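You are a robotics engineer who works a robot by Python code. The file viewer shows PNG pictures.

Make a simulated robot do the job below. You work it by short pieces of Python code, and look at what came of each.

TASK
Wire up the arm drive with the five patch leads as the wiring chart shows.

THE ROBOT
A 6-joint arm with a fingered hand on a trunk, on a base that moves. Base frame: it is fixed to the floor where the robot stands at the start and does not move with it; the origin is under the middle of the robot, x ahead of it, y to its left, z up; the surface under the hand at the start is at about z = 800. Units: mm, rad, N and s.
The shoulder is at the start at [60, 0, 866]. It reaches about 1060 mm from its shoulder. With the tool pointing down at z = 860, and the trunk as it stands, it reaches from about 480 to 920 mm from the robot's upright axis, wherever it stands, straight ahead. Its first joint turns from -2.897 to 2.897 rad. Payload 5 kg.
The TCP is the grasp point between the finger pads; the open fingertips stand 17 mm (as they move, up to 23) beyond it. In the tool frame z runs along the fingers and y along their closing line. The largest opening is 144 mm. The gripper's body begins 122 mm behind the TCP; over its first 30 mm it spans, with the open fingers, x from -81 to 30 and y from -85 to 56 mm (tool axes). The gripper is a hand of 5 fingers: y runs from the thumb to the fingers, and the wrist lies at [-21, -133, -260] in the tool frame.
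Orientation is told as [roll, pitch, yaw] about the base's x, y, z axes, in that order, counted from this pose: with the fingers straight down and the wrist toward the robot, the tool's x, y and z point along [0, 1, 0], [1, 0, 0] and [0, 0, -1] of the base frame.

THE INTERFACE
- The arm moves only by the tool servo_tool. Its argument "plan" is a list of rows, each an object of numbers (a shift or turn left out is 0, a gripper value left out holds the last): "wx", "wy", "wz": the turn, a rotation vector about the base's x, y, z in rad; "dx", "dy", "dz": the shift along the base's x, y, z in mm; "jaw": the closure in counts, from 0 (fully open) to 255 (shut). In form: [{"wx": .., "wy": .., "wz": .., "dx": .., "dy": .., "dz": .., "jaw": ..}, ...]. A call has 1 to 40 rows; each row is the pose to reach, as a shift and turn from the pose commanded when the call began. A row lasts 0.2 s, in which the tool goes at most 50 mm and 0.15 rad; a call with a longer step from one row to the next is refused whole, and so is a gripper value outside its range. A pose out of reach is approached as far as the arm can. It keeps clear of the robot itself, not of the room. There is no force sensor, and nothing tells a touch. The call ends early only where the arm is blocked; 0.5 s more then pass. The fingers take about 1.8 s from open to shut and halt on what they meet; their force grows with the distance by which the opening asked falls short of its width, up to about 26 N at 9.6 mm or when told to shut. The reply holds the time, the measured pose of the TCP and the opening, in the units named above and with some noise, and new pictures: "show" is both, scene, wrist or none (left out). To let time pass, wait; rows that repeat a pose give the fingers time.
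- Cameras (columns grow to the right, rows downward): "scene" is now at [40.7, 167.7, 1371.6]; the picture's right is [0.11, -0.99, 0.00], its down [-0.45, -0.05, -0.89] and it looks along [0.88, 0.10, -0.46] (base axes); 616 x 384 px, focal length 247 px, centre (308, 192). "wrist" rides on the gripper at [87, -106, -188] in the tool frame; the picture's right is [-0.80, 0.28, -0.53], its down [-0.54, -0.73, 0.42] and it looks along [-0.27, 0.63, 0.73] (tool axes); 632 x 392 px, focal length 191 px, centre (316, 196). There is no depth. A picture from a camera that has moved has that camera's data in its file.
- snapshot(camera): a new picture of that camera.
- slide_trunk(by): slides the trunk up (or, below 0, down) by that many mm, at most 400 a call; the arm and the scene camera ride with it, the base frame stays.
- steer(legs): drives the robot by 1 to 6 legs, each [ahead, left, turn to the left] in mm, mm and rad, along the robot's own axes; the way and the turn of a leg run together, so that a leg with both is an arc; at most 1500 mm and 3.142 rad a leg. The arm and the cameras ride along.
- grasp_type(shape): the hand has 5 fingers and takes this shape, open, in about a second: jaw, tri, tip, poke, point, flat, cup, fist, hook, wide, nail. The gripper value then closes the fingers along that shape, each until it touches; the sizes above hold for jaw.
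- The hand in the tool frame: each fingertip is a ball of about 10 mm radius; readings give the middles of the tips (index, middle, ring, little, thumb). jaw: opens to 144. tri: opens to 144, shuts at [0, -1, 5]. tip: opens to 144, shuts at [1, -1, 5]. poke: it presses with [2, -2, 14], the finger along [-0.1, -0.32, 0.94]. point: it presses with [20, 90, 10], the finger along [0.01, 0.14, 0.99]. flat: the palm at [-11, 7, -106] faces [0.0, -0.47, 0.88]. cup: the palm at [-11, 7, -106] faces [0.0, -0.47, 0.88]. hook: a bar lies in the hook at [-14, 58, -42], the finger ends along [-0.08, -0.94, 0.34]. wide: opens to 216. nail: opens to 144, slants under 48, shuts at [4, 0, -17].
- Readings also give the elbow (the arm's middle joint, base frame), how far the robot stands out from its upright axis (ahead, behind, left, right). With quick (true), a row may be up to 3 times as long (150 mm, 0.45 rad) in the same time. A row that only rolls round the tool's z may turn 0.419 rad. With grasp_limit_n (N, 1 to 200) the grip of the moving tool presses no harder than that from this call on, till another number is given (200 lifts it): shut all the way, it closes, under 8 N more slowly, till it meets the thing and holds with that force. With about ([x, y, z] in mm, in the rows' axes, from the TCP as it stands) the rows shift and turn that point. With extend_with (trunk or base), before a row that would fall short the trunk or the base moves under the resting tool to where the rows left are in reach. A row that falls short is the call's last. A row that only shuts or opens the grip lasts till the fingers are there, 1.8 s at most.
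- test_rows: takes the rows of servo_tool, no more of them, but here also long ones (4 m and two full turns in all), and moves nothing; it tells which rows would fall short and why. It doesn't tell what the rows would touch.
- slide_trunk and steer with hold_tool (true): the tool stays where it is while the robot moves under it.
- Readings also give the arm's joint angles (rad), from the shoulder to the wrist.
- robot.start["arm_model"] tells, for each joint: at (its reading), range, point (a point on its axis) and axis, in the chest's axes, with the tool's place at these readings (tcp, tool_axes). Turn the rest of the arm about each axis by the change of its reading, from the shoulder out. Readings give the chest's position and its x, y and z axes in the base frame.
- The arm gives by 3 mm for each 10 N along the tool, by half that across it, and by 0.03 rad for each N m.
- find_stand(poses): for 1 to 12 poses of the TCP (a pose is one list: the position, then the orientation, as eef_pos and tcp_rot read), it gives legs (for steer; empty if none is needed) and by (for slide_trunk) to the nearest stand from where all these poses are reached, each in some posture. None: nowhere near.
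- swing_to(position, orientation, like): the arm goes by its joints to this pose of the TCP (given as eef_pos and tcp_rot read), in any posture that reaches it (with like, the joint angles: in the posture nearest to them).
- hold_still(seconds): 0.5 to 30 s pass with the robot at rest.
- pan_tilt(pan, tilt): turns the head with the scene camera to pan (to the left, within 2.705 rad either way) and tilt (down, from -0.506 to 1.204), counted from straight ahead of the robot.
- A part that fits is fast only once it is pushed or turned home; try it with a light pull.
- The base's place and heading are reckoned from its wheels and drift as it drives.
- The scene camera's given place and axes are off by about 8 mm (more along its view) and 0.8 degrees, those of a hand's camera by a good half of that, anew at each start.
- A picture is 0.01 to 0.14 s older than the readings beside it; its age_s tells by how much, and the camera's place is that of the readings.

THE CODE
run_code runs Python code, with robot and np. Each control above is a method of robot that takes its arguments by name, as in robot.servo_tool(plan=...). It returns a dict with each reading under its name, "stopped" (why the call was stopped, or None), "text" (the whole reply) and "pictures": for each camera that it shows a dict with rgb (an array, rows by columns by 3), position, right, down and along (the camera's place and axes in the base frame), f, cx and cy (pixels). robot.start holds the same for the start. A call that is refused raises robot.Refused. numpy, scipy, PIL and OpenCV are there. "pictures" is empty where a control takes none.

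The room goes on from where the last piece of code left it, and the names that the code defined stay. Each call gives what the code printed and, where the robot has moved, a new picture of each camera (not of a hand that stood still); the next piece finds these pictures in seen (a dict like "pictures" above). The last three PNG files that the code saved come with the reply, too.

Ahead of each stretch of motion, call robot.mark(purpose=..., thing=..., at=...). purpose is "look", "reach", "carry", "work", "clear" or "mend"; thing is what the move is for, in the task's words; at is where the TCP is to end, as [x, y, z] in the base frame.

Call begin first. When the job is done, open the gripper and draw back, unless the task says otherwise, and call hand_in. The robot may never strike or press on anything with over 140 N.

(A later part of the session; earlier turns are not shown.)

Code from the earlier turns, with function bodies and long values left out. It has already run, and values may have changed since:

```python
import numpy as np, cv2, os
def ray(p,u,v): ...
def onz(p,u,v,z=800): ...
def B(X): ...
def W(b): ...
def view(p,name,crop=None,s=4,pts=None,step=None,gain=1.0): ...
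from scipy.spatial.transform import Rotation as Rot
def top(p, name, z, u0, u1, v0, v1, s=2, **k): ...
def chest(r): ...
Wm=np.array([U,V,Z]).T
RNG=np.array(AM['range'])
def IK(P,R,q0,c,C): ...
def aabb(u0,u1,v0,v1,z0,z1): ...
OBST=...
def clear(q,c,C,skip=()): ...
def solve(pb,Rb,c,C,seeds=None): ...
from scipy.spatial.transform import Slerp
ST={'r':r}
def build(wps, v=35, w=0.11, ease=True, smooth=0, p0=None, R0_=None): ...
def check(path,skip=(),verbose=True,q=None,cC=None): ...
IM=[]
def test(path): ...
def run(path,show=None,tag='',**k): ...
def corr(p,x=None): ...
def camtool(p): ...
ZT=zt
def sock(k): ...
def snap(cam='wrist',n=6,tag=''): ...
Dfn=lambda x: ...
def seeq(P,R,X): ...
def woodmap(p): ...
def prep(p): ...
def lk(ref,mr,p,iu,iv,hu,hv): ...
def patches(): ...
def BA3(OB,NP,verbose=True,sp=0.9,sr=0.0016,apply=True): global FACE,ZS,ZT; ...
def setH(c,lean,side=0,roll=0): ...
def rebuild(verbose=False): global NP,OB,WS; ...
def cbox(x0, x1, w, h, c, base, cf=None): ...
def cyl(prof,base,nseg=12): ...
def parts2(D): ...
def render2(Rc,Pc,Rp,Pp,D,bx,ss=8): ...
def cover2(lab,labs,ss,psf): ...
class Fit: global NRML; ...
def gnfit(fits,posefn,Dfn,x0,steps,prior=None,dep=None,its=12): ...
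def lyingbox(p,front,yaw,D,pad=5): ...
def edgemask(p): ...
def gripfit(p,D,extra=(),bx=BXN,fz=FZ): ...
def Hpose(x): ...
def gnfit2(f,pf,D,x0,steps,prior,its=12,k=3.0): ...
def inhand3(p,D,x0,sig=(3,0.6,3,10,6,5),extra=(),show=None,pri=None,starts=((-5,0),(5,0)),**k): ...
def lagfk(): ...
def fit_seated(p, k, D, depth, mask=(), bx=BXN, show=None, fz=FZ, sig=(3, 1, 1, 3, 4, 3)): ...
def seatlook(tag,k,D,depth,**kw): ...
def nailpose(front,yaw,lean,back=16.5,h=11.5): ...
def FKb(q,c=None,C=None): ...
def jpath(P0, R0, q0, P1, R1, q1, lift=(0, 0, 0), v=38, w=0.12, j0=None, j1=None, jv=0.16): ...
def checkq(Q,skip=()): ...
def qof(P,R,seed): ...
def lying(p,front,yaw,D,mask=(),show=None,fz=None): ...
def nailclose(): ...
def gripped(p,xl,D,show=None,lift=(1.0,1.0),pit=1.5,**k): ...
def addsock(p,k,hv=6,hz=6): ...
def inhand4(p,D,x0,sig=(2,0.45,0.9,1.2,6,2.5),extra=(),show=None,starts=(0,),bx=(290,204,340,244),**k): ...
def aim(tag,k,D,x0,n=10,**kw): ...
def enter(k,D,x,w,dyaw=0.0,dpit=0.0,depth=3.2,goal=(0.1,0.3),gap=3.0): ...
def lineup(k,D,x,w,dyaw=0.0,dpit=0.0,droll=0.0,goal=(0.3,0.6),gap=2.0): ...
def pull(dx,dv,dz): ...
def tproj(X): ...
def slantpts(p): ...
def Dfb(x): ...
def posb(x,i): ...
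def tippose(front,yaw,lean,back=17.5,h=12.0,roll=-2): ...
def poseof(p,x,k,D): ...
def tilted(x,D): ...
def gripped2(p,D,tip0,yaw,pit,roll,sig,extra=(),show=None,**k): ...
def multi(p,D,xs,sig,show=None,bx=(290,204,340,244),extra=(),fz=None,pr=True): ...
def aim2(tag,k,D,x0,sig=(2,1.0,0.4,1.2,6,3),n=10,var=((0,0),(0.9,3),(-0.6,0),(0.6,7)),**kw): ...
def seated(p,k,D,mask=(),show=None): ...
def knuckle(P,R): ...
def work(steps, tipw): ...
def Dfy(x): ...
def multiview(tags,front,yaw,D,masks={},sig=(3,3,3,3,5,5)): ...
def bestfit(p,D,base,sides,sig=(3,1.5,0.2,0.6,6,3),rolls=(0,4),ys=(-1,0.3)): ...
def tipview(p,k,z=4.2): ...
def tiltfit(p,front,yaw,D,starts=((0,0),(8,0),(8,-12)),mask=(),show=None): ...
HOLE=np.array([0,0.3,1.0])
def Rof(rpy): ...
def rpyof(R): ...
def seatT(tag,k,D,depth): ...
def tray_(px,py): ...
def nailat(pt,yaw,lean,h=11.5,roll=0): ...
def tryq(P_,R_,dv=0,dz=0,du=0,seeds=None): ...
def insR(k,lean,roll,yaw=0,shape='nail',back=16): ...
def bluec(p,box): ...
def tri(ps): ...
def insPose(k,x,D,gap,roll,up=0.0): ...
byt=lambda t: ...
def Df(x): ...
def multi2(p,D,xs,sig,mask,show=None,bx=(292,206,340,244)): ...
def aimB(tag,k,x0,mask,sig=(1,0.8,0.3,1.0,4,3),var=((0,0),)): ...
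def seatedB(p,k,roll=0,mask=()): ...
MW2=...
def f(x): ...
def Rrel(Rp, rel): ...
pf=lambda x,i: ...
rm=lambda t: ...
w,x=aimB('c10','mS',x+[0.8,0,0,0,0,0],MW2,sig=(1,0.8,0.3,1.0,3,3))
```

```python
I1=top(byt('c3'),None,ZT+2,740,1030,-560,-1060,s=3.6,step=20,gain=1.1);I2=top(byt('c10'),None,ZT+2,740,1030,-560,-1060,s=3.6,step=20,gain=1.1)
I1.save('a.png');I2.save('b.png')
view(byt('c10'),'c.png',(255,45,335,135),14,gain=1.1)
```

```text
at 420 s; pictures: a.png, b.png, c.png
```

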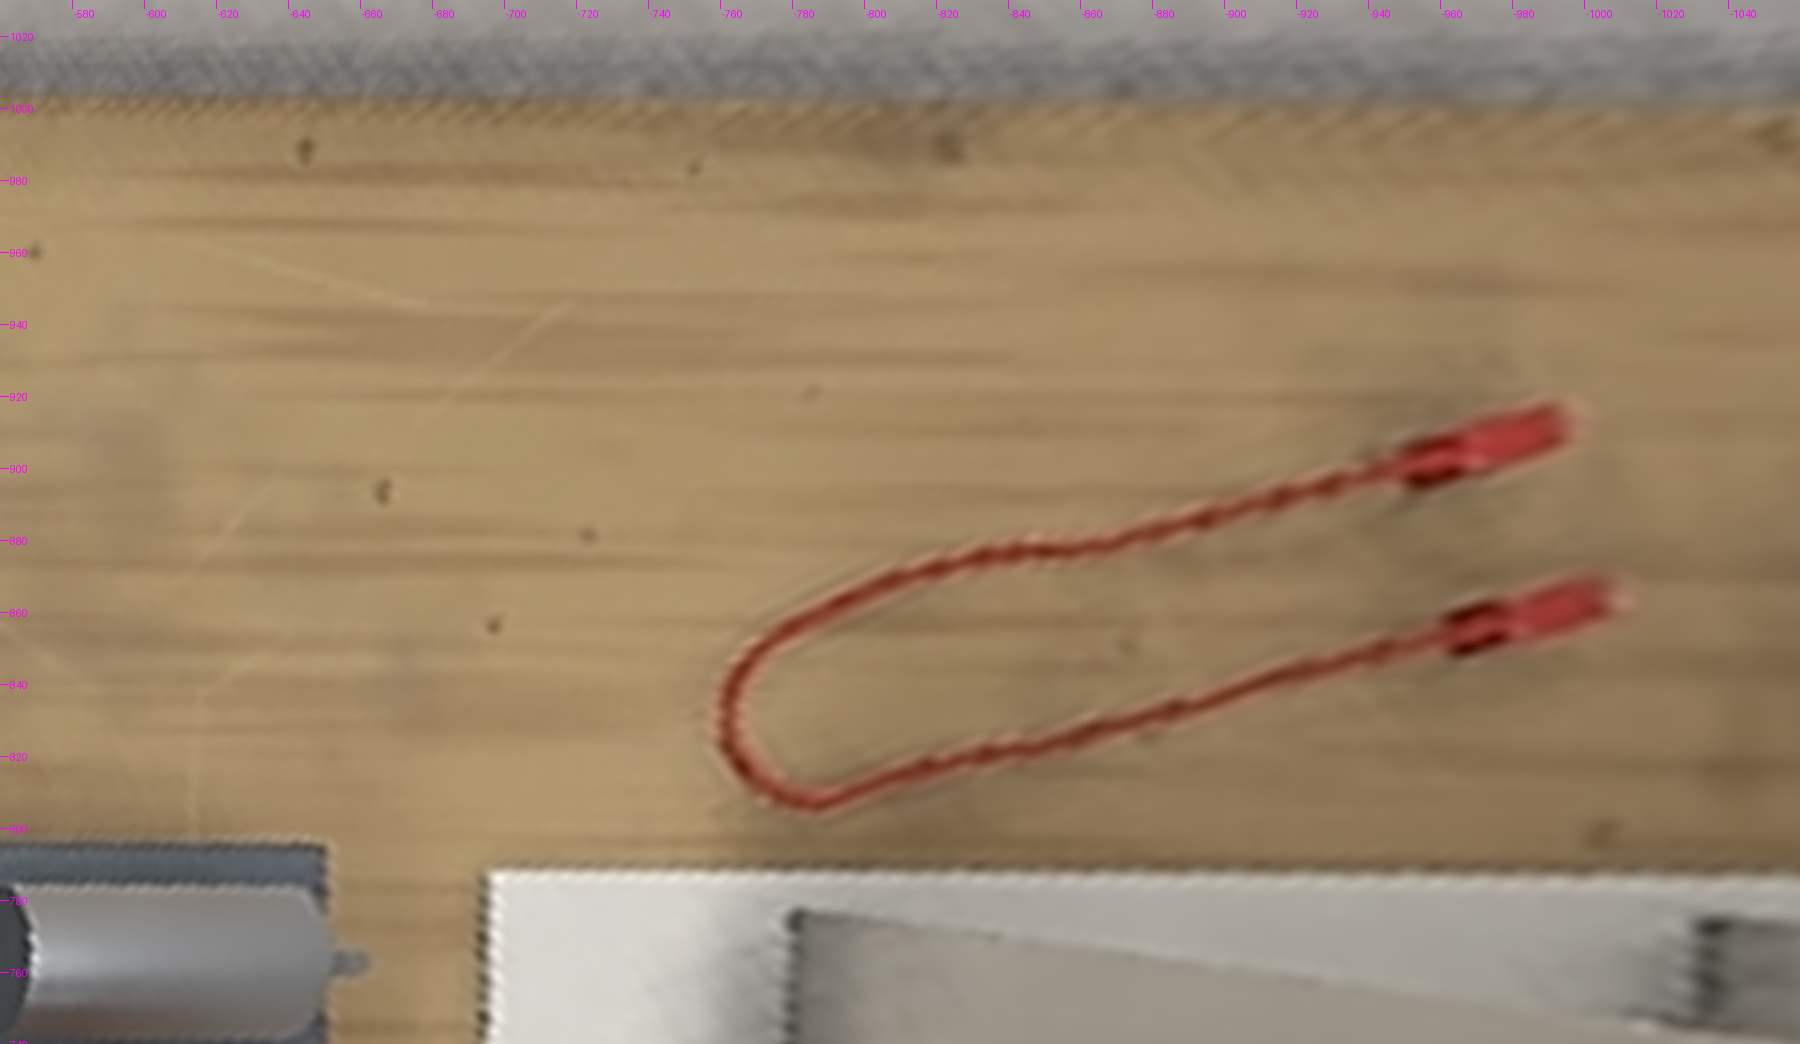

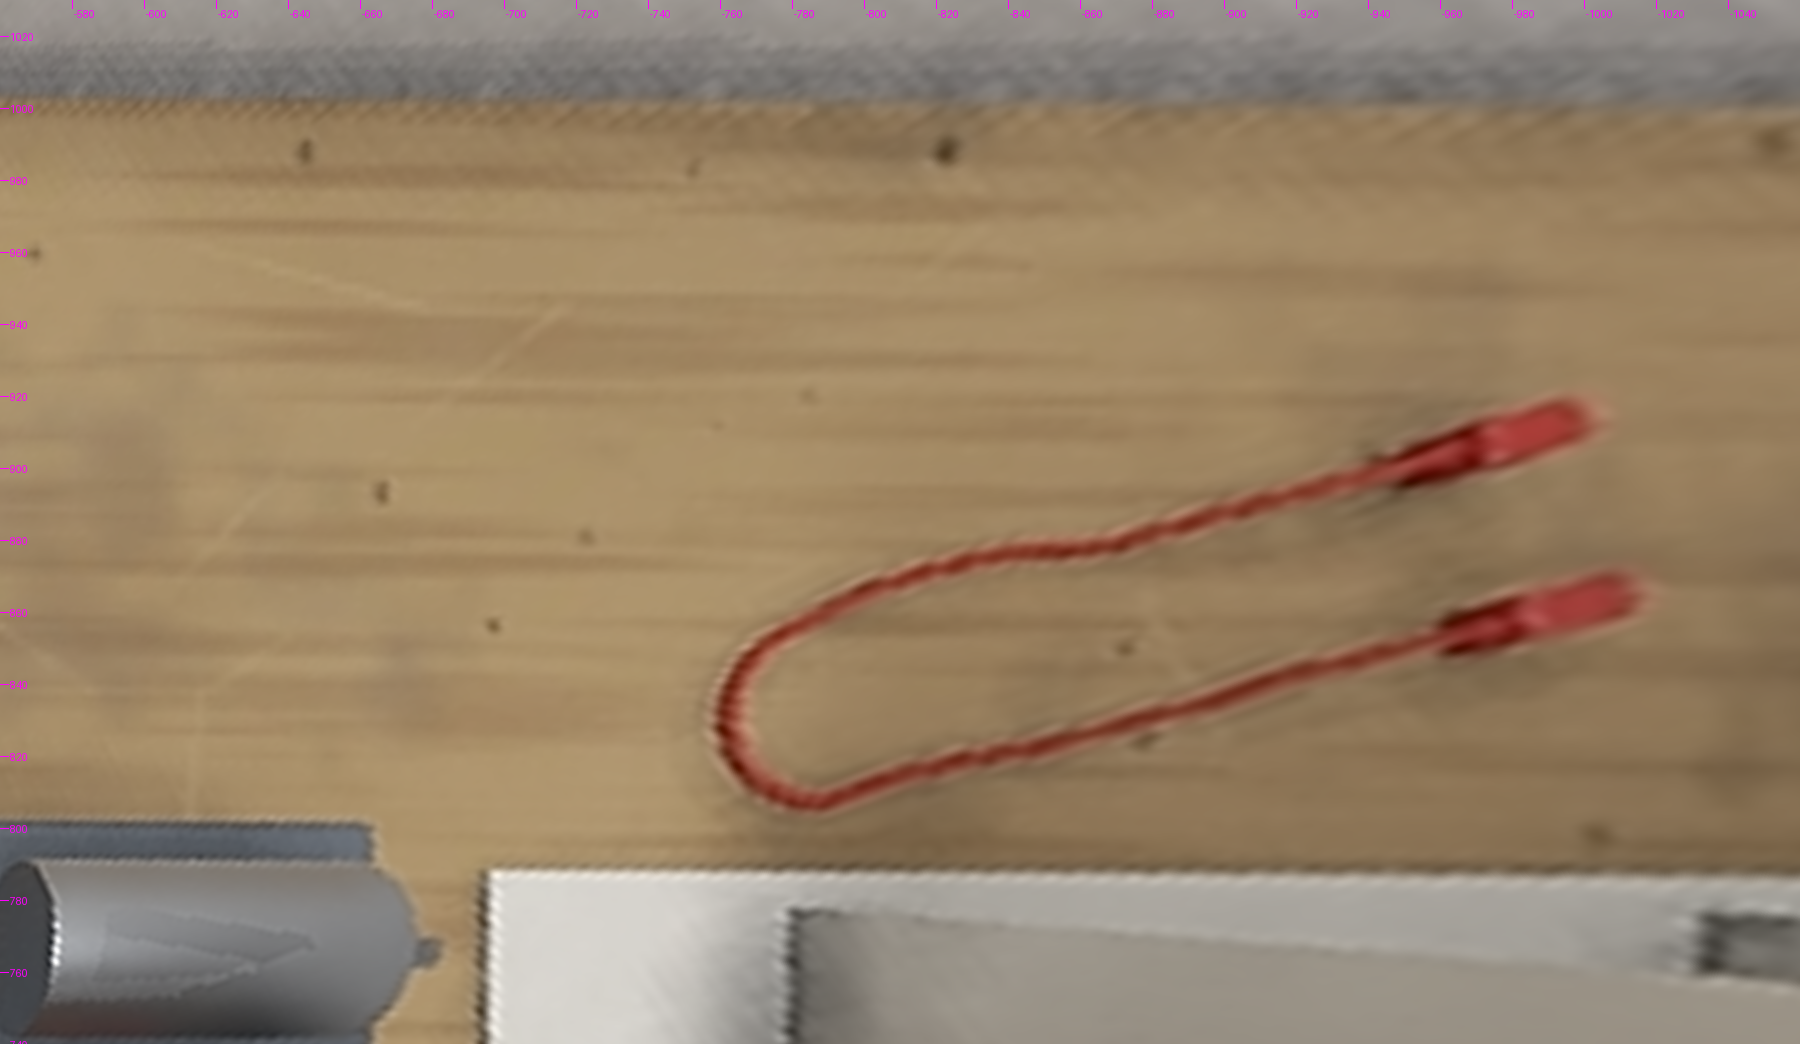

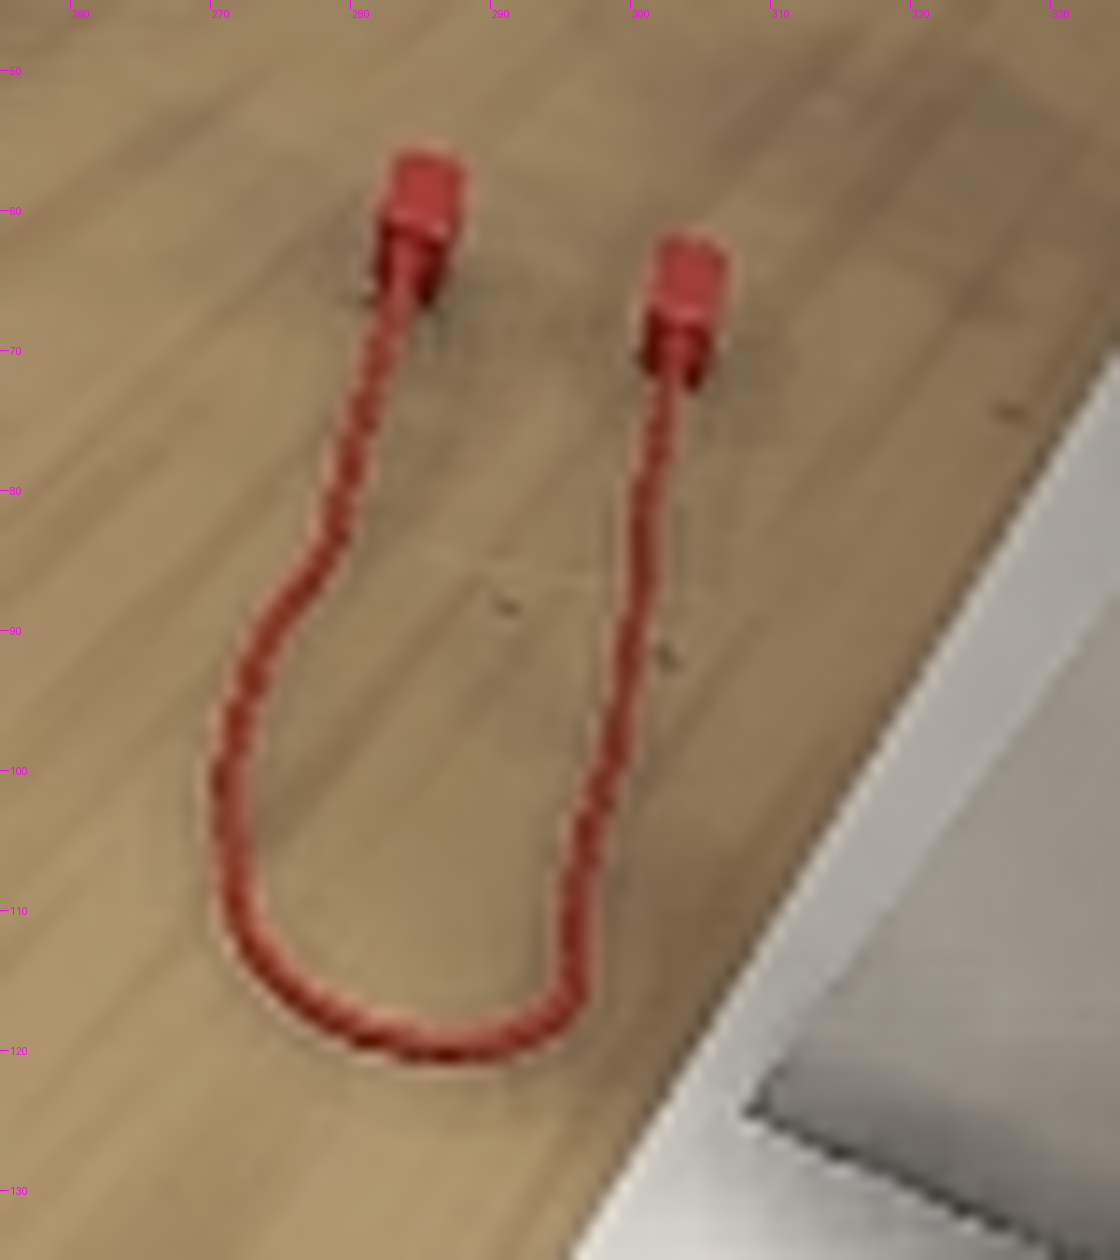

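```python
c,C=chest(ST['r']);print(B(c),RNG)
def best(P,R,dv=0,du=0,dz=0):
    cc=c+W([du,dv,dz]);s=solve(P,R,cc,C,[[0.5,1.2,0,0.9,a,b,d] for a,b,d in((-1.3,1.5,1.5),(0,1.5,0),(0,1.5,2.5),(-1.5,1,-2),(1.5,-1,0),(0,1.5,-2))])
    if not s: return None
    s=[q for q in s if q[5]>0] or s
    q=s[0];return np.round(q,2).tolist(),[(a,b,n) for a,b,n in clear(q,cc,C,('plat',))[:3]]
print('grasp heading -85')
for dv in (0,-120,-240):
    for v_ in (-660,-720,-850):
        for u_ in (830,850):
            P,R=nailat([u_,v_],-85,-20,11.5,4);print(dv,v_,u_,best(P,R,dv))
print('apex')
for dv in (0,-120,-240):
    for yaw,lean,roll in ((0,10,0),(-20,0,0),(-40,0,0),(20,10,0),(-60,-10,0),(-85,-20,0)):
        P,R=nailat([830,-770],yaw,lean,11,roll);print(dv,yaw,lean,best(P,R,dv))
```

```text
[ 129.4  -311.67 1174.2 ] [[-2.86  2.86]
 [-1.47  2.06]
 [ 0.    0.  ]
 [ 0.03  2.57]
 [-2.86  2.86]
 [-2.86  2.86]
 [-3.    3.  ]]
grasp heading -85
0 -660 830 None
0 -660 850 None
0 -720 830 None
0 -720 850 None
0 -850 830 None
0 -850 850 None
-120 -660 830 ([0.16, 1.63, 0.0, 0.22, -1.24, 2.28, 2.22], [(-42, 'chart', 'upper'), (-12, 'motS', 'hand'), (4, 'motc', 'hand')])
-120 -660 850 None
-120 -720 830 None
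-120 -720 850 None
-120 -850 830 None
-120 -850 850 None
-240 -660 830 ([-0.0, 1.48, 0.0, 0.5, -1.08, 2.16, 2.48], [(-12, 'motS', 'hand'), (-9, 'chart', 'upper'), (4, 'motc', 'hand')])
-240 -660 850 None
-240 -720 830 ([0.08, 1.5, 0.0, 0.46, -1.11, 2.15, 2.41], [(-14, 'chart', 'upper'), (6, 'foot2', 'hand'), (13, 'motS', 'hand')])
-240 -720 850 None
-240 -850 830 None
-240 -850 850 None
apex
0 0 10 ([0.47, 1.35, 0.0, 0.7, -1.11, 1.24, 1.09], [(3, 'gus2a', 'hand'), (14, 'gus2a2', 'hand'), (25, 'foot2', 'hand')])
0 -20 0 ([0.46, 1.38, 0.0, 0.66, -1.1, 1.34, 1.41], [(-13, 'gus2a', 'hand'), (-2, 'gus2a2', 'hand'), (16, 'foot2', 'hand')])
0 -40 0 None
0 20 10 ([0.5, 1.19, 0.0, 1.03, -1.1, 0.83, 1.08], [(14, 'gus2a', 'hand'), (18, 'foot2', 'hand'), (19, 'chart2', 'wrist')])
0 -60 -10 None
0 -85 -20 None
-120 0 10 ([0.31, 1.17, 0.0, 1.05, -1.14, 1.2, 1.35], [(3, 'gus2a', 'hand'), (14, 'gus2a2', 'hand'), (25, 'foot2', 'hand')])
-120 -20 0 ([0.31, 1.19, 0.0, 1.03, -1.1, 1.29, 1.67], [(-13, 'gus2a', 'hand'), (-2, 'gus2a2', 'hand'), (16, 'foot2', 'hand')])
-120 -40 0 ([0.31, 1.39, 0.0, 0.64, -1.12, 1.71, 1.63], [(-1, 'gus2a', 'hand'), (11, 'gus2a2', 'hand'), (14, 'foot2', 'hand')])
-120 20 10 ([0.33, 1.05, 0.0, 1.3, -1.21, 0.85, 1.35], [(14, 'gus2a', 'hand'), (18, 'foot2', 'hand'), (19, 'chart2', 'wrist')])
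-120 -60 -10 ([0.3, 1.52, 0.0, 0.41, -1.19, 1.94, 1.86], [(-27, 'chart', 'upper'), (4, 'gus2a', 'hand'), (9, 'foot2', 'hand')])
-120 -85 -20 None
-240 0 10 ([0.14, 1.1, 0.0, 1.2, -1.13, 1.26, 1.5], [(3, 'gus2a', 'hand'), (14, 'gus2a2', 'hand'), (25, 'foot2', 'hand')])
-240 -20 0 ([0.13, 1.11, 0.0, 1.18, -1.08, 1.33, 1.82], [(-13, 'gus2a', 'hand'), (-2, 'gus2a2', 'hand'), (16, 'foot2', 'hand')])
-240 -40 0 ([0.15, 1.26, 0.0, 0.89, -1.05, 1.68, 1.83], [(-1, 'gus2a', 'hand'), (11, 'gus2a2', 'hand'), (14, 'foot2', 'hand')])
-240 20 10 ([0.15, 0.99, 0.0, 1.43, -1.23, 0.93, 1.51], [(14, 'gus2a', 'hand'), (18, 'foot2', 'hand'), (19, 'chart2', 'wrist')])
-240 -60 -10 ([0.14, 1.34, 0.0, 0.75, -1.08, 1.84, 2.11], [(4, 'gus2a', 'hand'), (9, 'foot2', 'hand'), (20, 'gus2a2', 'hand')])
-240 -85 -20 None
at 420 s; pictures: none, as the robot has not moved
```

```python
def allq(P,R,dv=0,du=0,dz=0):
    cc=c+W([du,dv,dz]);s=solve(P,R,cc,C,[[0.3,0.9,0,1.5,a,b,d] for a in (-2,0,2) for b in (-0.8,0.8) for d in (-2,0.5,2)])
    if not s: return None
    return [np.round(q,2).tolist() for q in s],[(a,b,n) for a,b,n in clear(s[0],cc,C,('plat',))[:3]]
print('drag')
for yaw,lean in ((20,15),(30,20),(40,25),(50,30)):
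    for pt in ((835,-790),(848,-600),(850,-450)):
        P,R=nailat(pt,yaw,lean,11,0);print(yaw,lean,pt,allq(P,R))
print('backward')
for lean in (12,22):
  for v_ in (-600,-660,-700):
    for u_ in (830,870,910):
        P,R=nailat([u_,v_],92,lean,11.5,0);print(lean,v_,u_,allq(P,R))
```

```text
drag
20 15 (835, -790) ([[0.5, 1.3, 0.0, 0.82, 2.56, -0.98, -1.72], [0.5, 1.3, 0.0, 0.82, -1.1, 0.98, 0.9]], [(23, 'foot2', 'hand'), (27, 'chart2', 'fore'), (33, 'gus2a', 'hand')])
20 15 (848, -600) ([[0.23, 1.11, 0.0, 1.18, 2.5, -1.04, -1.34], [0.23, 1.11, 0.0, 1.18, -1.2, 1.04, 1.24]], [(26, 'motS', 'hand'), (30, 'motc', 'hand'), (60, 'motE', 'hand')])
20 15 (850, -450) ([[0.01, 1.07, 0.0, 1.26, 2.6, -1.17, -1.13], [0.01, 1.07, 0.0, 1.26, -1.18, 1.17, 1.37]], [(11, 'heat', 'hand'), (15, 'motE', 'hand'), (26, 'motS', 'hand')])
30 20 (835, -790) ([[0.49, 1.27, 0.0, 0.88, 2.47, -0.9, -1.85], [0.49, 1.27, 0.0, 0.88, -1.15, 0.9, 0.81]], [(16, 'foot2', 'hand'), (30, 'chart2', 'fore'), (33, 'gus2a', 'hand')])
30 20 (848, -600) ([[0.23, 1.1, 0.0, 1.22, 2.41, -0.99, -1.47], [0.23, 1.1, 0.0, 1.22, -1.26, 0.99, 1.15]], [(29, 'motS', 'hand'), (41, 'motc', 'hand'), (55, 'motE', 'hand')])
30 20 (850, -450) ([[-0.0, 1.07, 0.0, 1.29, 2.52, -1.13, -1.27], [-0.0, 1.07, 0.0, 1.29, -1.24, 1.13, 1.26]], [(0, 'heat', 'hand'), (28, 'motE', 'hand'), (34, 'motS', 'hand')])
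40 25 (835, -790) ([[0.49, 1.24, 0.0, 0.96, 2.33, -0.8, -1.95], [0.49, 1.24, 0.0, 0.96, -1.23, 0.8, 0.77]], [(11, 'foot2', 'hand'), (25, 'gus2a', 'hand'), (30, 'chart2', 'wrist')])
40 25 (848, -600) ([[0.22, 1.09, 0.0, 1.27, 2.29, -0.93, -1.57], [0.22, 1.09, 0.0, 1.27, -1.35, 0.93, 1.08]], [(23, 'motS', 'hand'), (39, 'motc', 'hand'), (49, 'motE', 'hand')])
40 25 (850, -450) ([[-0.02, 1.06, 0.0, 1.33, 2.41, -1.08, -1.38], [-0.02, 1.06, 0.0, 1.33, -1.32, 1.08, 1.18]], [(-8, 'heat', 'hand'), (24, 'motE', 'hand'), (32, 'dev', 'hand')])
50 30 (835, -790) ([[0.49, 1.2, 0.0, 1.05, 2.14, -0.69, -2.0], [0.49, 1.2, 0.0, 1.05, -1.36, 0.69, 0.78]], [(6, 'foot2', 'hand'), (18, 'gus2a', 'hand'), (30, 'chart2', 'wrist')])
50 30 (848, -600) ([[0.21, 1.07, 0.0, 1.33, 2.12, -0.86, -1.62], [0.21, 1.07, 0.0, 1.33, -1.47, 0.86, 1.07]], [(16, 'motS', 'hand'), (32, 'motc', 'hand'), (45, 'motE', 'hand')])
50 30 (850, -450) ([[-0.03, 1.04, 0.0, 1.38, 2.27, -1.03, -1.46], [-0.03, 1.04, 0.0, 1.38, -1.42, 1.03, 1.13]], [(-14, 'heat', 'hand'), (17, 'motE', 'hand'), (26, 'dev', 'hand')])
backward
12 -600 830 ([[0.49, 0.9, 0.0, 1.62, -1.32, -0.18, 0.87], [0.49, 0.9, 0.0, 1.62, 1.73, 0.18, -2.36]], [(-21, 'motS', 'hand'), (-19, 'motc', 'hand'), (63, 'chart2', 'flange')])
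12 -600 870 ([[0.46, 0.97, 0.0, 1.47, -1.82, -0.16, 1.39], [0.46, 0.97, 0.0, 1.47, 1.24, 0.16, -1.83]], [(8, 'motS', 'hand'), (21, 'motc', 'hand'), (60, 'chart2', 'wrist')])
12 -600 910 ([[0.43, 1.05, 0.0, 1.3, -2.32, -0.2, 1.94], [0.43, 1.05, 0.0, 1.3, 0.72, 0.2, -1.3]], [(32, 'wall', 'hand'), (46, 'motS', 'hand'), (57, 'motc', 'cam')])
12 -660 830 ([[0.58, 0.96, 0.0, 1.49, -1.72, -0.25, 1.24], [0.58, 0.96, 0.0, 1.49, 1.3, 0.25, -2.02]], [(6, 'chart2', 'flange'), (22, 'motc', 'hand'), (23, 'foot2', 'hand')])
12 -660 870 ([[0.55, 1.03, 0.0, 1.34, -2.06, -0.26, 1.62], [0.55, 1.03, 0.0, 1.34, 0.95, 0.26, -1.65]], [(0, 'chart2', 'wrist'), (35, 'motS', 'hand'), (36, 'foot2', 'hand')])
12 -660 910 ([[0.51, 1.12, 0.0, 1.16, -2.36, -0.31, 1.98], [0.51, 1.12, 0.0, 1.16, 0.62, 0.31, -1.31]], [(5, 'chart2', 'wrist'), (32, 'wall', 'hand'), (57, 'motc', 'cam')])
12 -700 830 ([[0.63, 1.01, 0.0, 1.39, -1.9, -0.3, 1.42], [0.63, 1.01, 0.0, 1.39, 1.09, 0.3, -1.88]], [(-33, 'chart2', 'flange'), (3, 'foot2', 'hand'), (44, 'gus2a', 'flange')])
12 -700 870 ([[0.6, 1.09, 0.0, 1.23, -2.17, -0.33, 1.73], [0.6, 1.09, 0.0, 1.23, 0.81, 0.33, -1.58]], [(-39, 'chart2', 'wrist'), (24, 'foot2', 'hand'), (53, 'gus2a', 'wrist')])
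12 -700 910 ([[0.57, 1.18, 0.0, 1.04, -2.4, -0.39, 2.03], [0.56, 1.18, 0.0, 1.04, 0.55, 0.39, -1.31]], [(-24, 'chart2', 'wrist'), (32, 'wall', 'hand'), (57, 'motc', 'cam')])
22 -600 830 ([[0.43, 0.88, 0.0, 1.68, 0.08, -0.19, -0.57]], [(-24, 'motS', 'hand'), (-19, 'motc', 'hand'), (59, 'motE', 'cam')])
22 -600 870 ([[0.4, 0.95, 0.0, 1.54, 0.3, -0.1, -0.81]], [(6, 'motS', 'hand'), (21, 'motc', 'hand'), (59, 'motE', 'cam')])
22 -600 910 ([[0.37, 1.03, 0.0, 1.38, 1.61, -0.05, -2.13], [0.37, 1.03, 0.0, 1.38, -1.56, 0.05, 0.99]], [(32, 'wall', 'hand'), (35, 'motc', 'cam'), (45, 'motS', 'hand')])
22 -660 830 ([[0.52, 0.93, 0.0, 1.58, 2.59, 0.14, 2.96], [0.52, 0.93, 0.0, 1.58, -0.48, -0.14, -0.11]], [(10, 'motS', 'hand'), (10, 'motc', 'hand'), (24, 'foot2', 'hand')])
22 -660 870 ([[0.49, 1.0, 0.0, 1.43, 2.19, 0.05, -2.84], [0.49, 1.0, 0.0, 1.43, -0.93, -0.05, 0.32]], [(25, 'motS', 'hand'), (31, 'motc', 'cam'), (37, 'foot2', 'hand')])
22 -660 910 ([[0.46, 1.08, 0.0, 1.26, -2.84, -0.07, 2.26], [0.46, 1.08, 0.0, 1.26, 0.27, 0.07, -0.92]], [(32, 'wall', 'hand'), (35, 'motc', 'cam'), (45, 'chart2', 'wrist')])
22 -700 830 ([[0.58, 0.97, 0.0, 1.49, -1.02, -0.13, 0.39], [0.58, 0.97, 0.0, 1.49, 2.05, 0.13, -2.82]], [(0, 'chart2', 'flange'), (3, 'foot2', 'hand'), (39, 'motc', 'cam')])
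22 -700 870 ([[0.54, 1.05, 0.0, 1.34, -1.83, -0.09, 1.21], [0.54, 1.04, 0.0, 1.34, 1.26, 0.09, -1.98]], [(1, 'chart2', 'wrist'), (23, 'foot2', 'hand'), (31, 'motc', 'cam')])
22 -700 910 ([[0.51, 1.13, 0.0, 1.16, -2.65, -0.14, 2.08], [0.51, 1.13, 0.0, 1.16, 0.42, 0.14, -1.14]], [(8, 'chart2', 'wrist'), (32, 'wall', 'hand'), (35, 'motc', 'cam')])
at 420 s; pictures: none, as the robot has not moved
```

```python
print('C normal grip')
for dv,du in ((-120,0),(-200,0),(-200,15),(-260,15)):
    for yaw in (-55,-65,-75):
        P,R=nailat([833,-715],yaw,-15,11.8,3);print(dv,du,yaw,best(P,R,dv,du))
print('A backward')
for yaw in (60,70,80):
    for lean in (25,32):
        P,R=nailat([860,-712],yaw,lean,11.5,0);print(yaw,lean,allq(P,R))
s=byt('c3s');view(s,'a.png',(380,250,616,384),7,gain=1.8)
sc=[p for p in IM if p['cam']=='scene'];print([(p['tag'],p.get('stand'),np.round(B(p['position'])).tolist()) for p in sc][:40])
```

```text
C normal grip
-120 0 -55 ([0.21, 1.25, 0.0, 0.93, -1.06, 1.55, 2.23], [(5, 'foot2', 'hand'), (18, 'gus2a', 'hand'), (29, 'gus2a2', 'hand')])
-120 0 -65 ([0.22, 1.36, 0.0, 0.71, -1.08, 1.77, 2.21], [(7, 'foot2', 'hand'), (22, 'motS', 'hand'), (26, 'gus2a', 'hand')])
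-120 0 -75 ([0.23, 1.58, 0.0, 0.3, -1.19, 2.12, 2.06], [(-40, 'chart', 'upper'), (9, 'foot2', 'hand'), (17, 'motS', 'hand')])
-200 0 -55 ([0.1, 1.21, 0.0, 1.01, -1.03, 1.57, 2.33], [(5, 'foot2', 'hand'), (18, 'gus2a', 'hand'), (29, 'gus2a2', 'hand')])
-200 0 -65 ([0.11, 1.3, 0.0, 0.83, -1.03, 1.76, 2.32], [(7, 'foot2', 'hand'), (22, 'motS', 'hand'), (26, 'gus2a', 'hand')])
-200 0 -75 ([0.13, 1.42, 0.0, 0.59, -1.07, 1.99, 2.28], [(9, 'chart', 'upper'), (9, 'foot2', 'hand'), (17, 'motS', 'hand')])
-200 15 -55 ([0.1, 1.16, 0.0, 1.1, -1.02, 1.52, 2.37], [(5, 'foot2', 'hand'), (18, 'gus2a', 'hand'), (29, 'gus2a2', 'hand')])
-200 15 -65 ([0.11, 1.24, 0.0, 0.94, -1.01, 1.7, 2.37], [(7, 'foot2', 'hand'), (22, 'motS', 'hand'), (26, 'gus2a', 'hand')])
-200 15 -75 ([0.13, 1.34, 0.0, 0.76, -1.02, 1.89, 2.37], [(9, 'foot2', 'hand'), (17, 'motS', 'hand'), (26, 'motc', 'hand')])
-260 15 -55 ([0.01, 1.15, 0.0, 1.12, -0.99, 1.56, 2.42], [(5, 'foot2', 'hand'), (18, 'gus2a', 'hand'), (29, 'gus2a2', 'hand')])
-260 15 -65 ([0.03, 1.23, 0.0, 0.97, -0.98, 1.72, 2.43], [(7, 'foot2', 'hand'), (22, 'motS', 'hand'), (26, 'gus2a', 'hand')])
-260 15 -75 ([0.05, 1.31, 0.0, 0.8, -0.98, 1.9, 2.43], [(9, 'foot2', 'hand'), (17, 'motS', 'hand'), (26, 'motc', 'hand')])
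A backward
60 25 ([[0.42, 1.09, 0.0, 1.25, 1.99, -0.5, -1.95], [0.42, 1.09, 0.0, 1.25, -1.4, 0.5, 0.94]], [(23, 'foot2', 'hand'), (47, 'motS', 'hand'), (59, 'motc', 'cam')])
60 32 ([[0.38, 1.13, 0.0, 1.22, 1.94, -0.63, -1.88], [0.38, 1.13, 0.0, 1.22, -1.52, 0.63, 0.93]], [(24, 'foot2', 'hand'), (44, 'motS', 'hand'), (56, 'motc', 'flange')])
70 25 ([[0.46, 1.06, 0.0, 1.32, 1.79, -0.32, -1.99], [0.46, 1.06, 0.0, 1.32, -1.51, 0.32, 0.99]], [(18, 'foot2', 'hand'), (35, 'motc', 'cam'), (49, 'chart2', 'wrist')])
70 32 ([[0.42, 1.08, 0.0, 1.32, 1.67, -0.46, -1.85], [0.42, 1.08, 0.0, 1.32, -1.7, 0.46, 1.06]], [(18, 'foot2', 'hand'), (25, 'motc', 'cam'), (36, 'motS', 'cam')])
80 25 ([[0.5, 1.04, 0.0, 1.36, 1.5, -0.15, -1.94], [0.5, 1.04, 0.0, 1.36, -1.72, 0.15, 1.13]], [(16, 'foot2', 'hand'), (23, 'motc', 'cam'), (28, 'chart2', 'wrist')])
80 32 ([[0.46, 1.05, 0.0, 1.39, 1.29, -0.3, -1.7], [0.46, 1.05, 0.0, 1.39, -2.0, 0.3, 1.29]], [(4, 'motc', 'cam'), (16, 'foot2', 'hand'), (31, 'motS', 'cam')])
[('', None, [154.0, -161.0, 1644.0]), ('', None, [154.0, -161.0, 1644.0]), ('', None, [154.0, -161.0, 1644.0]), ('', None, [153.0, -161.0, 1644.0]), ('', None, [153.0, -162.0, 1644.0]), ('', None, [152.0, -162.0, 1644.0]), ('', None, [153.0, -163.0, 1644.0]), ('', None, [154.0, -163.0, 1644.0]), ('', None, [154.0, -161.0, 1644.0]), ('', None, [154.0, -162.0, 1475.0]), ('', None, [154.0, -162.0, 1475.0]), ('', None, [153.0, -162.0, 1475.0]), ('', None, [153.0, -162.0, 1475.0]), ('', None, [153.0, -162.0, 1475.0]), ('', None, [153.0, -162.0, 1475.0]), ('', None, [154.0, -162.0, 1475.0]), ('', None, [155.0, -163.0, 1475.0]), ('chk', 1, [155.0, -271.0, 1644.0]), ('y12', 1, [154.0, -269.0, 1644.0]), ('y13', 1, [154.0, -269.0, 1644.0]), ('y14', 1, [153.0, -267.0, 1643.0]), ('y14', 1, [153.0, -268.0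, 1643.0]), ('y15', 1, [153.0, -268.0, 1643.0]), ('y2', 1, [155.0, -268.0, 1644.0]), ('y3', 1, [155.0, -267.0, 1643.0]), ('', 1, [155.0, -267.0, 1643.0]), ('', 1, [153.0, -269.0, 1644.0]), ('b6s', 1, [154.0, -269.0, 1644.0]), ('b11s', 2, [154.0, -154.0, 1644.0]), ('b12s', 2, [154.0, -155.0, 1644.0]), ('s_chk', 2, [154.0, -155.0, 1644.0]), ('c1s', 2, [155.0, -154.0, 1644.0]), ('c3s', 2, [153.0, -156.0, 1644.0])]
at 420 s; pictures: a.png
```

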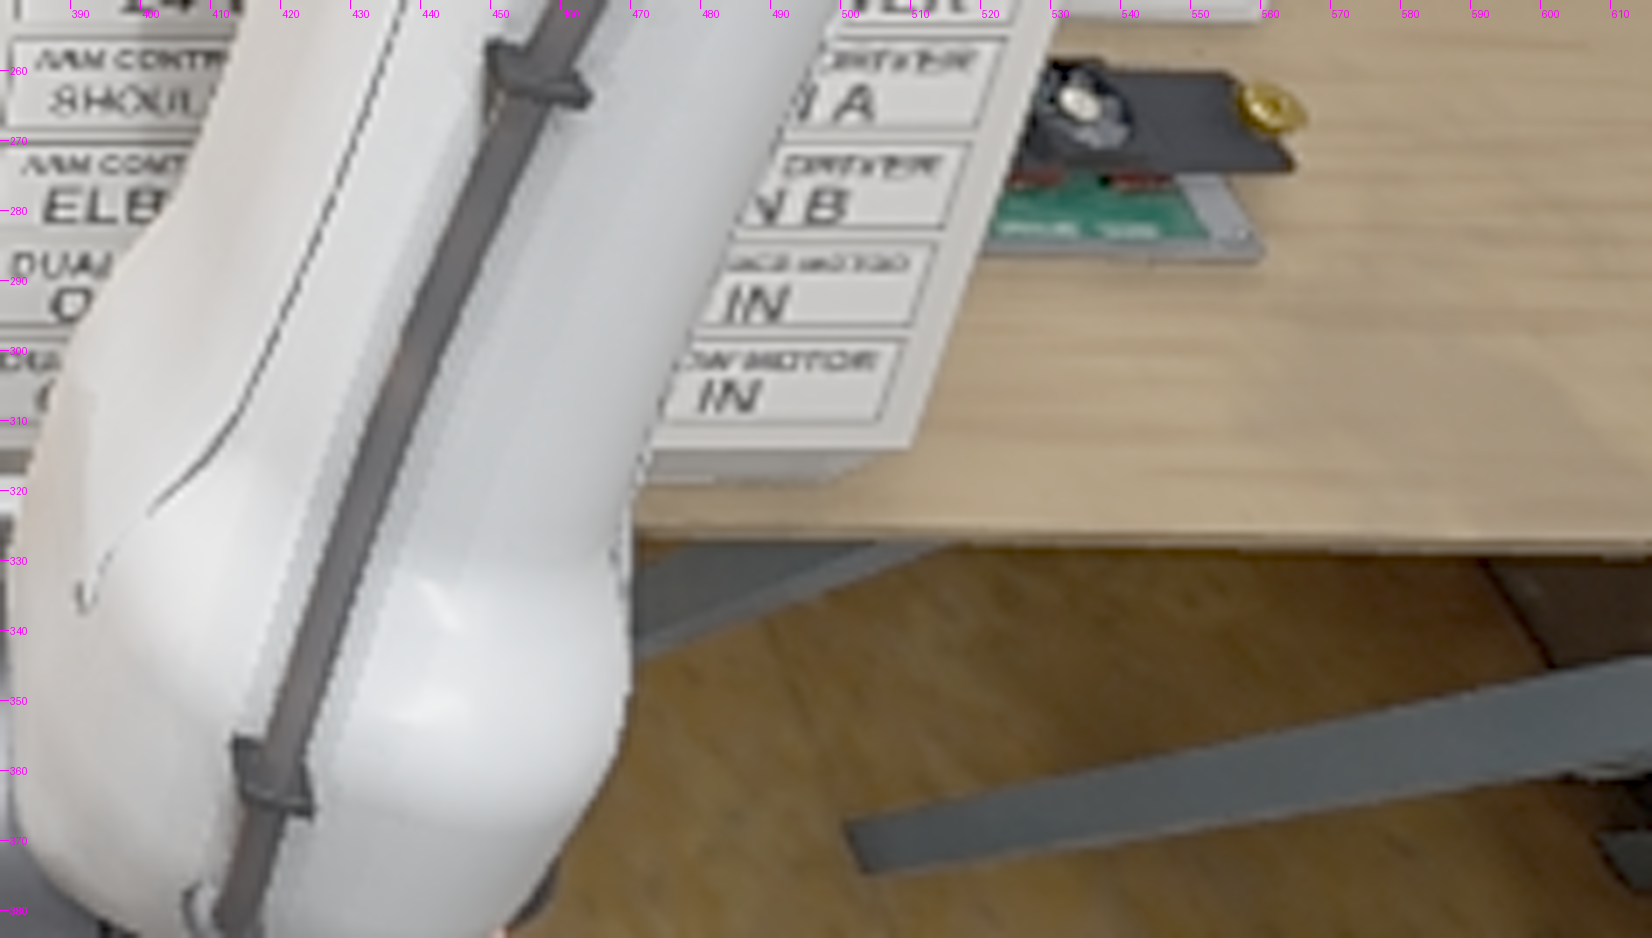

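```python
s=byt('c3s');q=corr(s)
for uv in ((515,327),(478,327),(470,344)):
    o,d=ray(q,*uv);o=B(o);d=B(d);print(uv,[np.round(o+d*(u_-o[0])/d[0]).tolist() for u_ in (360,385,410)])
print(B(onz(q,503,374,0)))
Pa,Ra=nailat([826,-766],18,16,10.8,0);print(Pa)
p0=ST['p'].copy();R0=ST['R'].copy();Rm=Slerp([0,1],Rot.from_matrix([R0,Ra]));rm=lambda t:Rm(t).as_matrix()
p1=p0+[1.8,0,0]
pathA=[(p1,R0,255),(p1,R0,222)]
pathB=build([(p1+[-2,0,28],R0,222,12),(p1+[0,0,95],rm(0.1),224,28),(np.array([760,-590,945.]),rm(0.45),226,35),(np.array([832,-660,915.]),rm(0.85),226,35),(np.array([832,-735,860.]),Ra,226,30),(Pa+[1,1,25],Ra,226,16)],smooth=1,p0=p1)
pathB=[(a,b,222+(226-222)*min(1,i/6)) for i,(a,b,_) in enumerate(pathB)]
check(pathA+pathB);print(test(pathA+pathB)[:80])
q=np.array(ST['r']['joint angles']);c,C=chest(ST['r'])
for p,R,j in pathB[::2]+[pathB[-1]]:
    q,e=IK(W(p),Wm@R,q,c,C);print(np.round(p),np.round(q,2),clear(q,c,C)[:3])
for pt in ((826,-766),(832,-700),(838,-620),(842,-550),(843,-487)):
    P,R=nailat(pt,18,16,10.8,0);q,e=IK(W(P),Wm@R,q,c,C);print(pt,np.round(q,2),clear(q,c,C)[:3])
```

```text
(515, 327) [[360.0, -888.0, 695.0], [385.0, -973.0, 584.0], [410.0, -1057.0, 473.0]]
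(478, 327) [[360.0, -764.0, 687.0], [385.0, -834.0, 575.0], [410.0, -904.0, 463.0]]
(470, 344) [[360.0, -892.0, 377.0], [385.0, -976.0, 229.0], [410.0, -1061.0, 81.0]]
[  285.06 -1228.8      0.  ]
[ 818.5  -769.28  795.23]
rows 20 maxdq 0.26 qend [ 0.46  1.2   0.    0.94 -1.14  1.03  0.95] bad [] {'motS': (7, 'hand', 0), 'tray': (14, 'hand', 0), 'motE': (22, 'hand', 0), 'motc': (28, 'hand', 0), 'chart': (30, 'fore', 0), 'chart2': (17, 'hand', 10), 'foot2': (35, 'hand', 19), 'gus2a2': (32, 'hand', 19), 'gus2a': (23, 'hand', 19), 'wall': (66, 'cam', 15)}
every row is in reach
fingertips at the last pose, as now bent (base frame): [[1
[ 701. -560.  833.] [ 0.31  0.61  0.    2.11 -1.73  0.56  2.73] [(8, 'motS', 'hand'), (20, 'tray', 'hand'), (22, 'motE', 'hand')]
[ 700. -560.  858.] [ 0.31  0.54  0.    2.13 -1.64  0.56  2.63] [(20, 'motS', 'hand'), (30, 'motE', 'hand'), (30, 'motc', 'hand')]
[ 704. -562.  906.] [ 0.3   0.44  0.    2.1  -1.39  0.61  2.29] [(46, 'motc', 'hand'), (50, 'chart2', 'hand'), (62, 'motS', 'hand')]
[ 741. -581.  936.] [ 0.3   0.5   0.    1.88 -1.17  0.78  1.79] [(38, 'chart2', 'hand'), (61, 'motc', 'hand'), (89, 'motS', 'hand')]
[ 791. -620.  932.] [ 0.31  0.69  0.    1.56 -1.12  0.95  1.4 ] [(17, 'chart2', 'hand'), (58, 'motc', 'hand'), (83, 'motS', 'hand')]
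[ 828. -666.  909.] [ 0.34  0.91  0.    1.24 -1.12  1.08  1.11] [(37, 'chart2', 'hand'), (59, 'motc', 'hand'), (70, 'motS', 'hand')]
[ 832. -713.  876.] [ 0.39  1.05  0.    1.07 -1.13  1.09  1.  ] [(48, 'gus2a', 'hand'), (53, 'chart2', 'flange'), (63, 'gus2a2', 'hand')]
[ 828. -745.  847.] [ 0.43  1.15  0.    0.97 -1.13  1.08  0.95] [(34, 'gus2a', 'hand'), (42, 'gus2a2', 'hand'), (51, 'chart2', 'flange')]
[ 821. -763.  826.] [ 0.46  1.19  0.    0.94 -1.13  1.04  0.95] [(26, 'gus2a', 'hand'), (36, 'gus2a2', 'hand'), (41, 'foot2', 'hand')]
[ 819. -768.  820.] [ 0.46  1.2   0.    0.94 -1.14  1.03  0.95] [(23, 'gus2a', 'hand'), (32, 'gus2a2', 'hand'), (35, 'foot2', 'hand')]
(826, -766) [ 0.47  1.25  0.    0.91 -1.14  1.01  0.98] [(16, 'foot2', 'hand'), (16, 'gus2a', 'hand'), (26, 'gus2a2', 'hand')]
(832, -700) [ 0.38  1.18  0.    1.05 -1.18  1.03  1.11] [(32, 'gus2a', 'hand'), (33, 'foot2', 'hand'), (38, 'motS', 'hand')]
(838, -620) [ 0.26  1.12  0.    1.17 -1.2   1.07  1.22] [(28, 'motS', 'hand'), (33, 'motc', 'hand'), (47, 'foot2', 'hand')]
(842, -550) [ 0.16  1.1   0.    1.22 -1.2   1.12  1.29] [(7, 'motS', 'hand'), (19, 'motc', 'hand'), (35, 'motE', 'hand')]
(843, -487) [ 0.06  1.08  0.    1.25 -1.19  1.18  1.34] [(8, 'motS', 'hand'), (20, 'motc', 'hand'), (25, 'motE', 'hand')]
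at 420 s; pictures: scene, wrist
```

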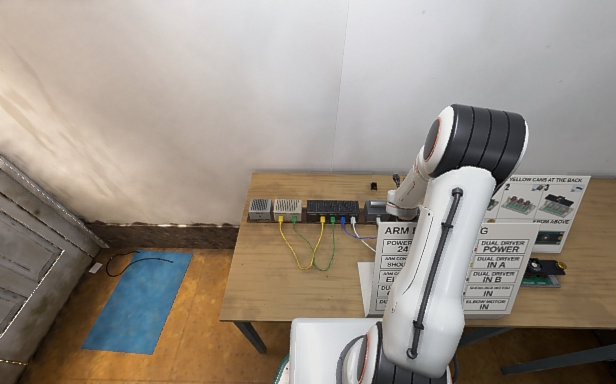

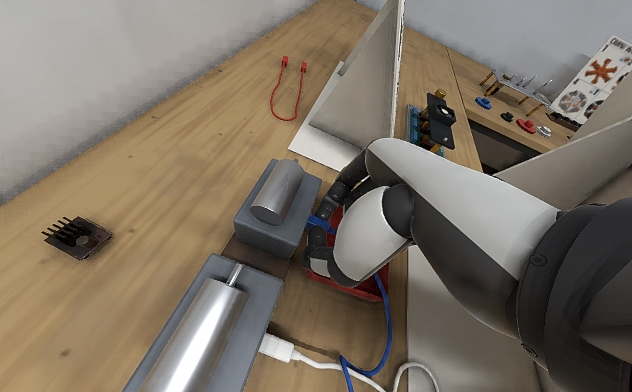

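```python
OBST['motE']=aabb(717,783,-397,-487,800,870);OBST['motS']=aabb(717,783,-516,-606,800,870);OBST['motc']=aabb(740,773,-405,-606,800,902)
Pa,Ra=nailat([824,-767],27,20,10.8,0);print(Pa)
Rm=Slerp([0,1],Rot.from_matrix([R0,Ra]));rm=lambda t:Rm(t).as_matrix()
pathB=build([(p1+[-2,0,28],R0,222,12),(p1+[0,3,95],rm(0.1),224,28),(np.array([765,-565,945.]),rm(0.45),226,35),(np.array([840,-640,915.]),rm(0.85),226,35),(np.array([832,-735,860.]),Ra,226,30),(Pa+[1,1,22],Ra,226,16)],smooth=1,p0=p1)
pathB=[(a,b,222+(226-222)*min(1,i/6)) for i,(a,b,_) in enumerate(pathB)]
q,bad,worst=check(pathB);t=test(pathA+pathB);print(t[:60])
for pt in ((824,-767),(832,-700),(840,-620),(844,-550),(844,-487)):
    P,R=nailat(pt,27,20,10.8,0);q,e=IK(W(P),Wm@R,q,c,C);print(pt,np.round(q,2),clear(q,c,C)[:3])
if t.startswith('every') and not bad and min(v[0] for k,v in worst.items() if k!='motS')>12:
    robot.mark(purpose='clear',thing='blue lead',at=W(p1+[0,3,95]).tolist())
    run(pathA+pathB[:5])
    robot.mark(purpose='reach',thing='red lead, its loop',at=W(Pa).tolist())
    run(pathB[5:]);w=snap('wrist',10,tag='r1');rebuild();tp,tR=camtool(w);print(tp-ST['p'],ST['r']['fingertips'])
    view(w,'a.png',(232,135,398,285),10,gain=1.3)
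    top(w,'b.png',ZT+2,740,1030,-640,-1060,s=4,step=20,gain=1.1)
```

```text
[ 816.17 -771.89  795.83]
rows 20 maxdq 0.23 qend [ 0.46  1.18  0.    1.   -1.18  0.94  0.89] bad [] {'motS': (8, 'hand', 0), 'motE': (19, 'hand', 0), 'tray': (20, 'hand', 0), 'motc': (30, 'hand', 0), 'chart': (31, 'fore', 0), 'chart2': (39, 'hand', 9), 'foot2': (28, 'hand', 19), 'gus2a2': (39, 'hand', 19), 'gus2a': (31, 'hand', 19)}
every row is in reach
fingertips at the last pose, as now be
(824, -767) [ 0.47  1.22  0.    0.98 -1.19  0.93  0.92] [(9, 'foot2', 'hand'), (24, 'gus2a', 'hand'), (34, 'gus2a2', 'hand')]
(832, -700) [ 0.37  1.16  0.    1.1  -1.23  0.96  1.04] [(32, 'motS', 'hand'), (34, 'foot2', 'hand'), (38, 'gus2a', 'hand')]
(840, -620) [ 0.26  1.11  0.    1.2  -1.25  1.01  1.14] [(24, 'motS', 'hand'), (33, 'motc', 'hand'), (53, 'foot2', 'hand')]
(844, -550) [ 0.15  1.09  0.    1.25 -1.25  1.07  1.2 ] [(20, 'motS', 'hand'), (25, 'motc', 'hand'), (32, 'motE', 'hand')]
(844, -487) [ 0.05  1.07  0.    1.28 -1.24  1.13  1.25] [(20, 'motS', 'hand'), (25, 'heat', 'hand'), (25, 'motc', 'hand')]
t 422.8 pos [ 697.9  -558.64  901.6 ] err [-4.66 -0.25 -1.42] rot err(deg) [ 0.16 -0.06 -0.13] w 17.8 q [0.3, 0.435, 0.0, 2.122, -1.415, 0.6, 2.316]
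t 426.8 pos [ 813.   -770.35  817.6 ] err [-4.17  0.53 -0.23] rot err(deg) [ 0.16 -0.05 -0.11] w 17.8 q [0.466, 1.161, 0.0, 1.033, -1.185, 0.929, 0.911]
[-3.28  0.28 -0.15] [[4.1, 19.2, -15.8], [-12.0, -6.0, -67.3], [-34.8, -10.6, -79.4], [-51.8, -12.7, -87.1], [3.3, -19.8, -17.2]]
at 427 s; pictures: scene, wrist, a.png, b.png
```

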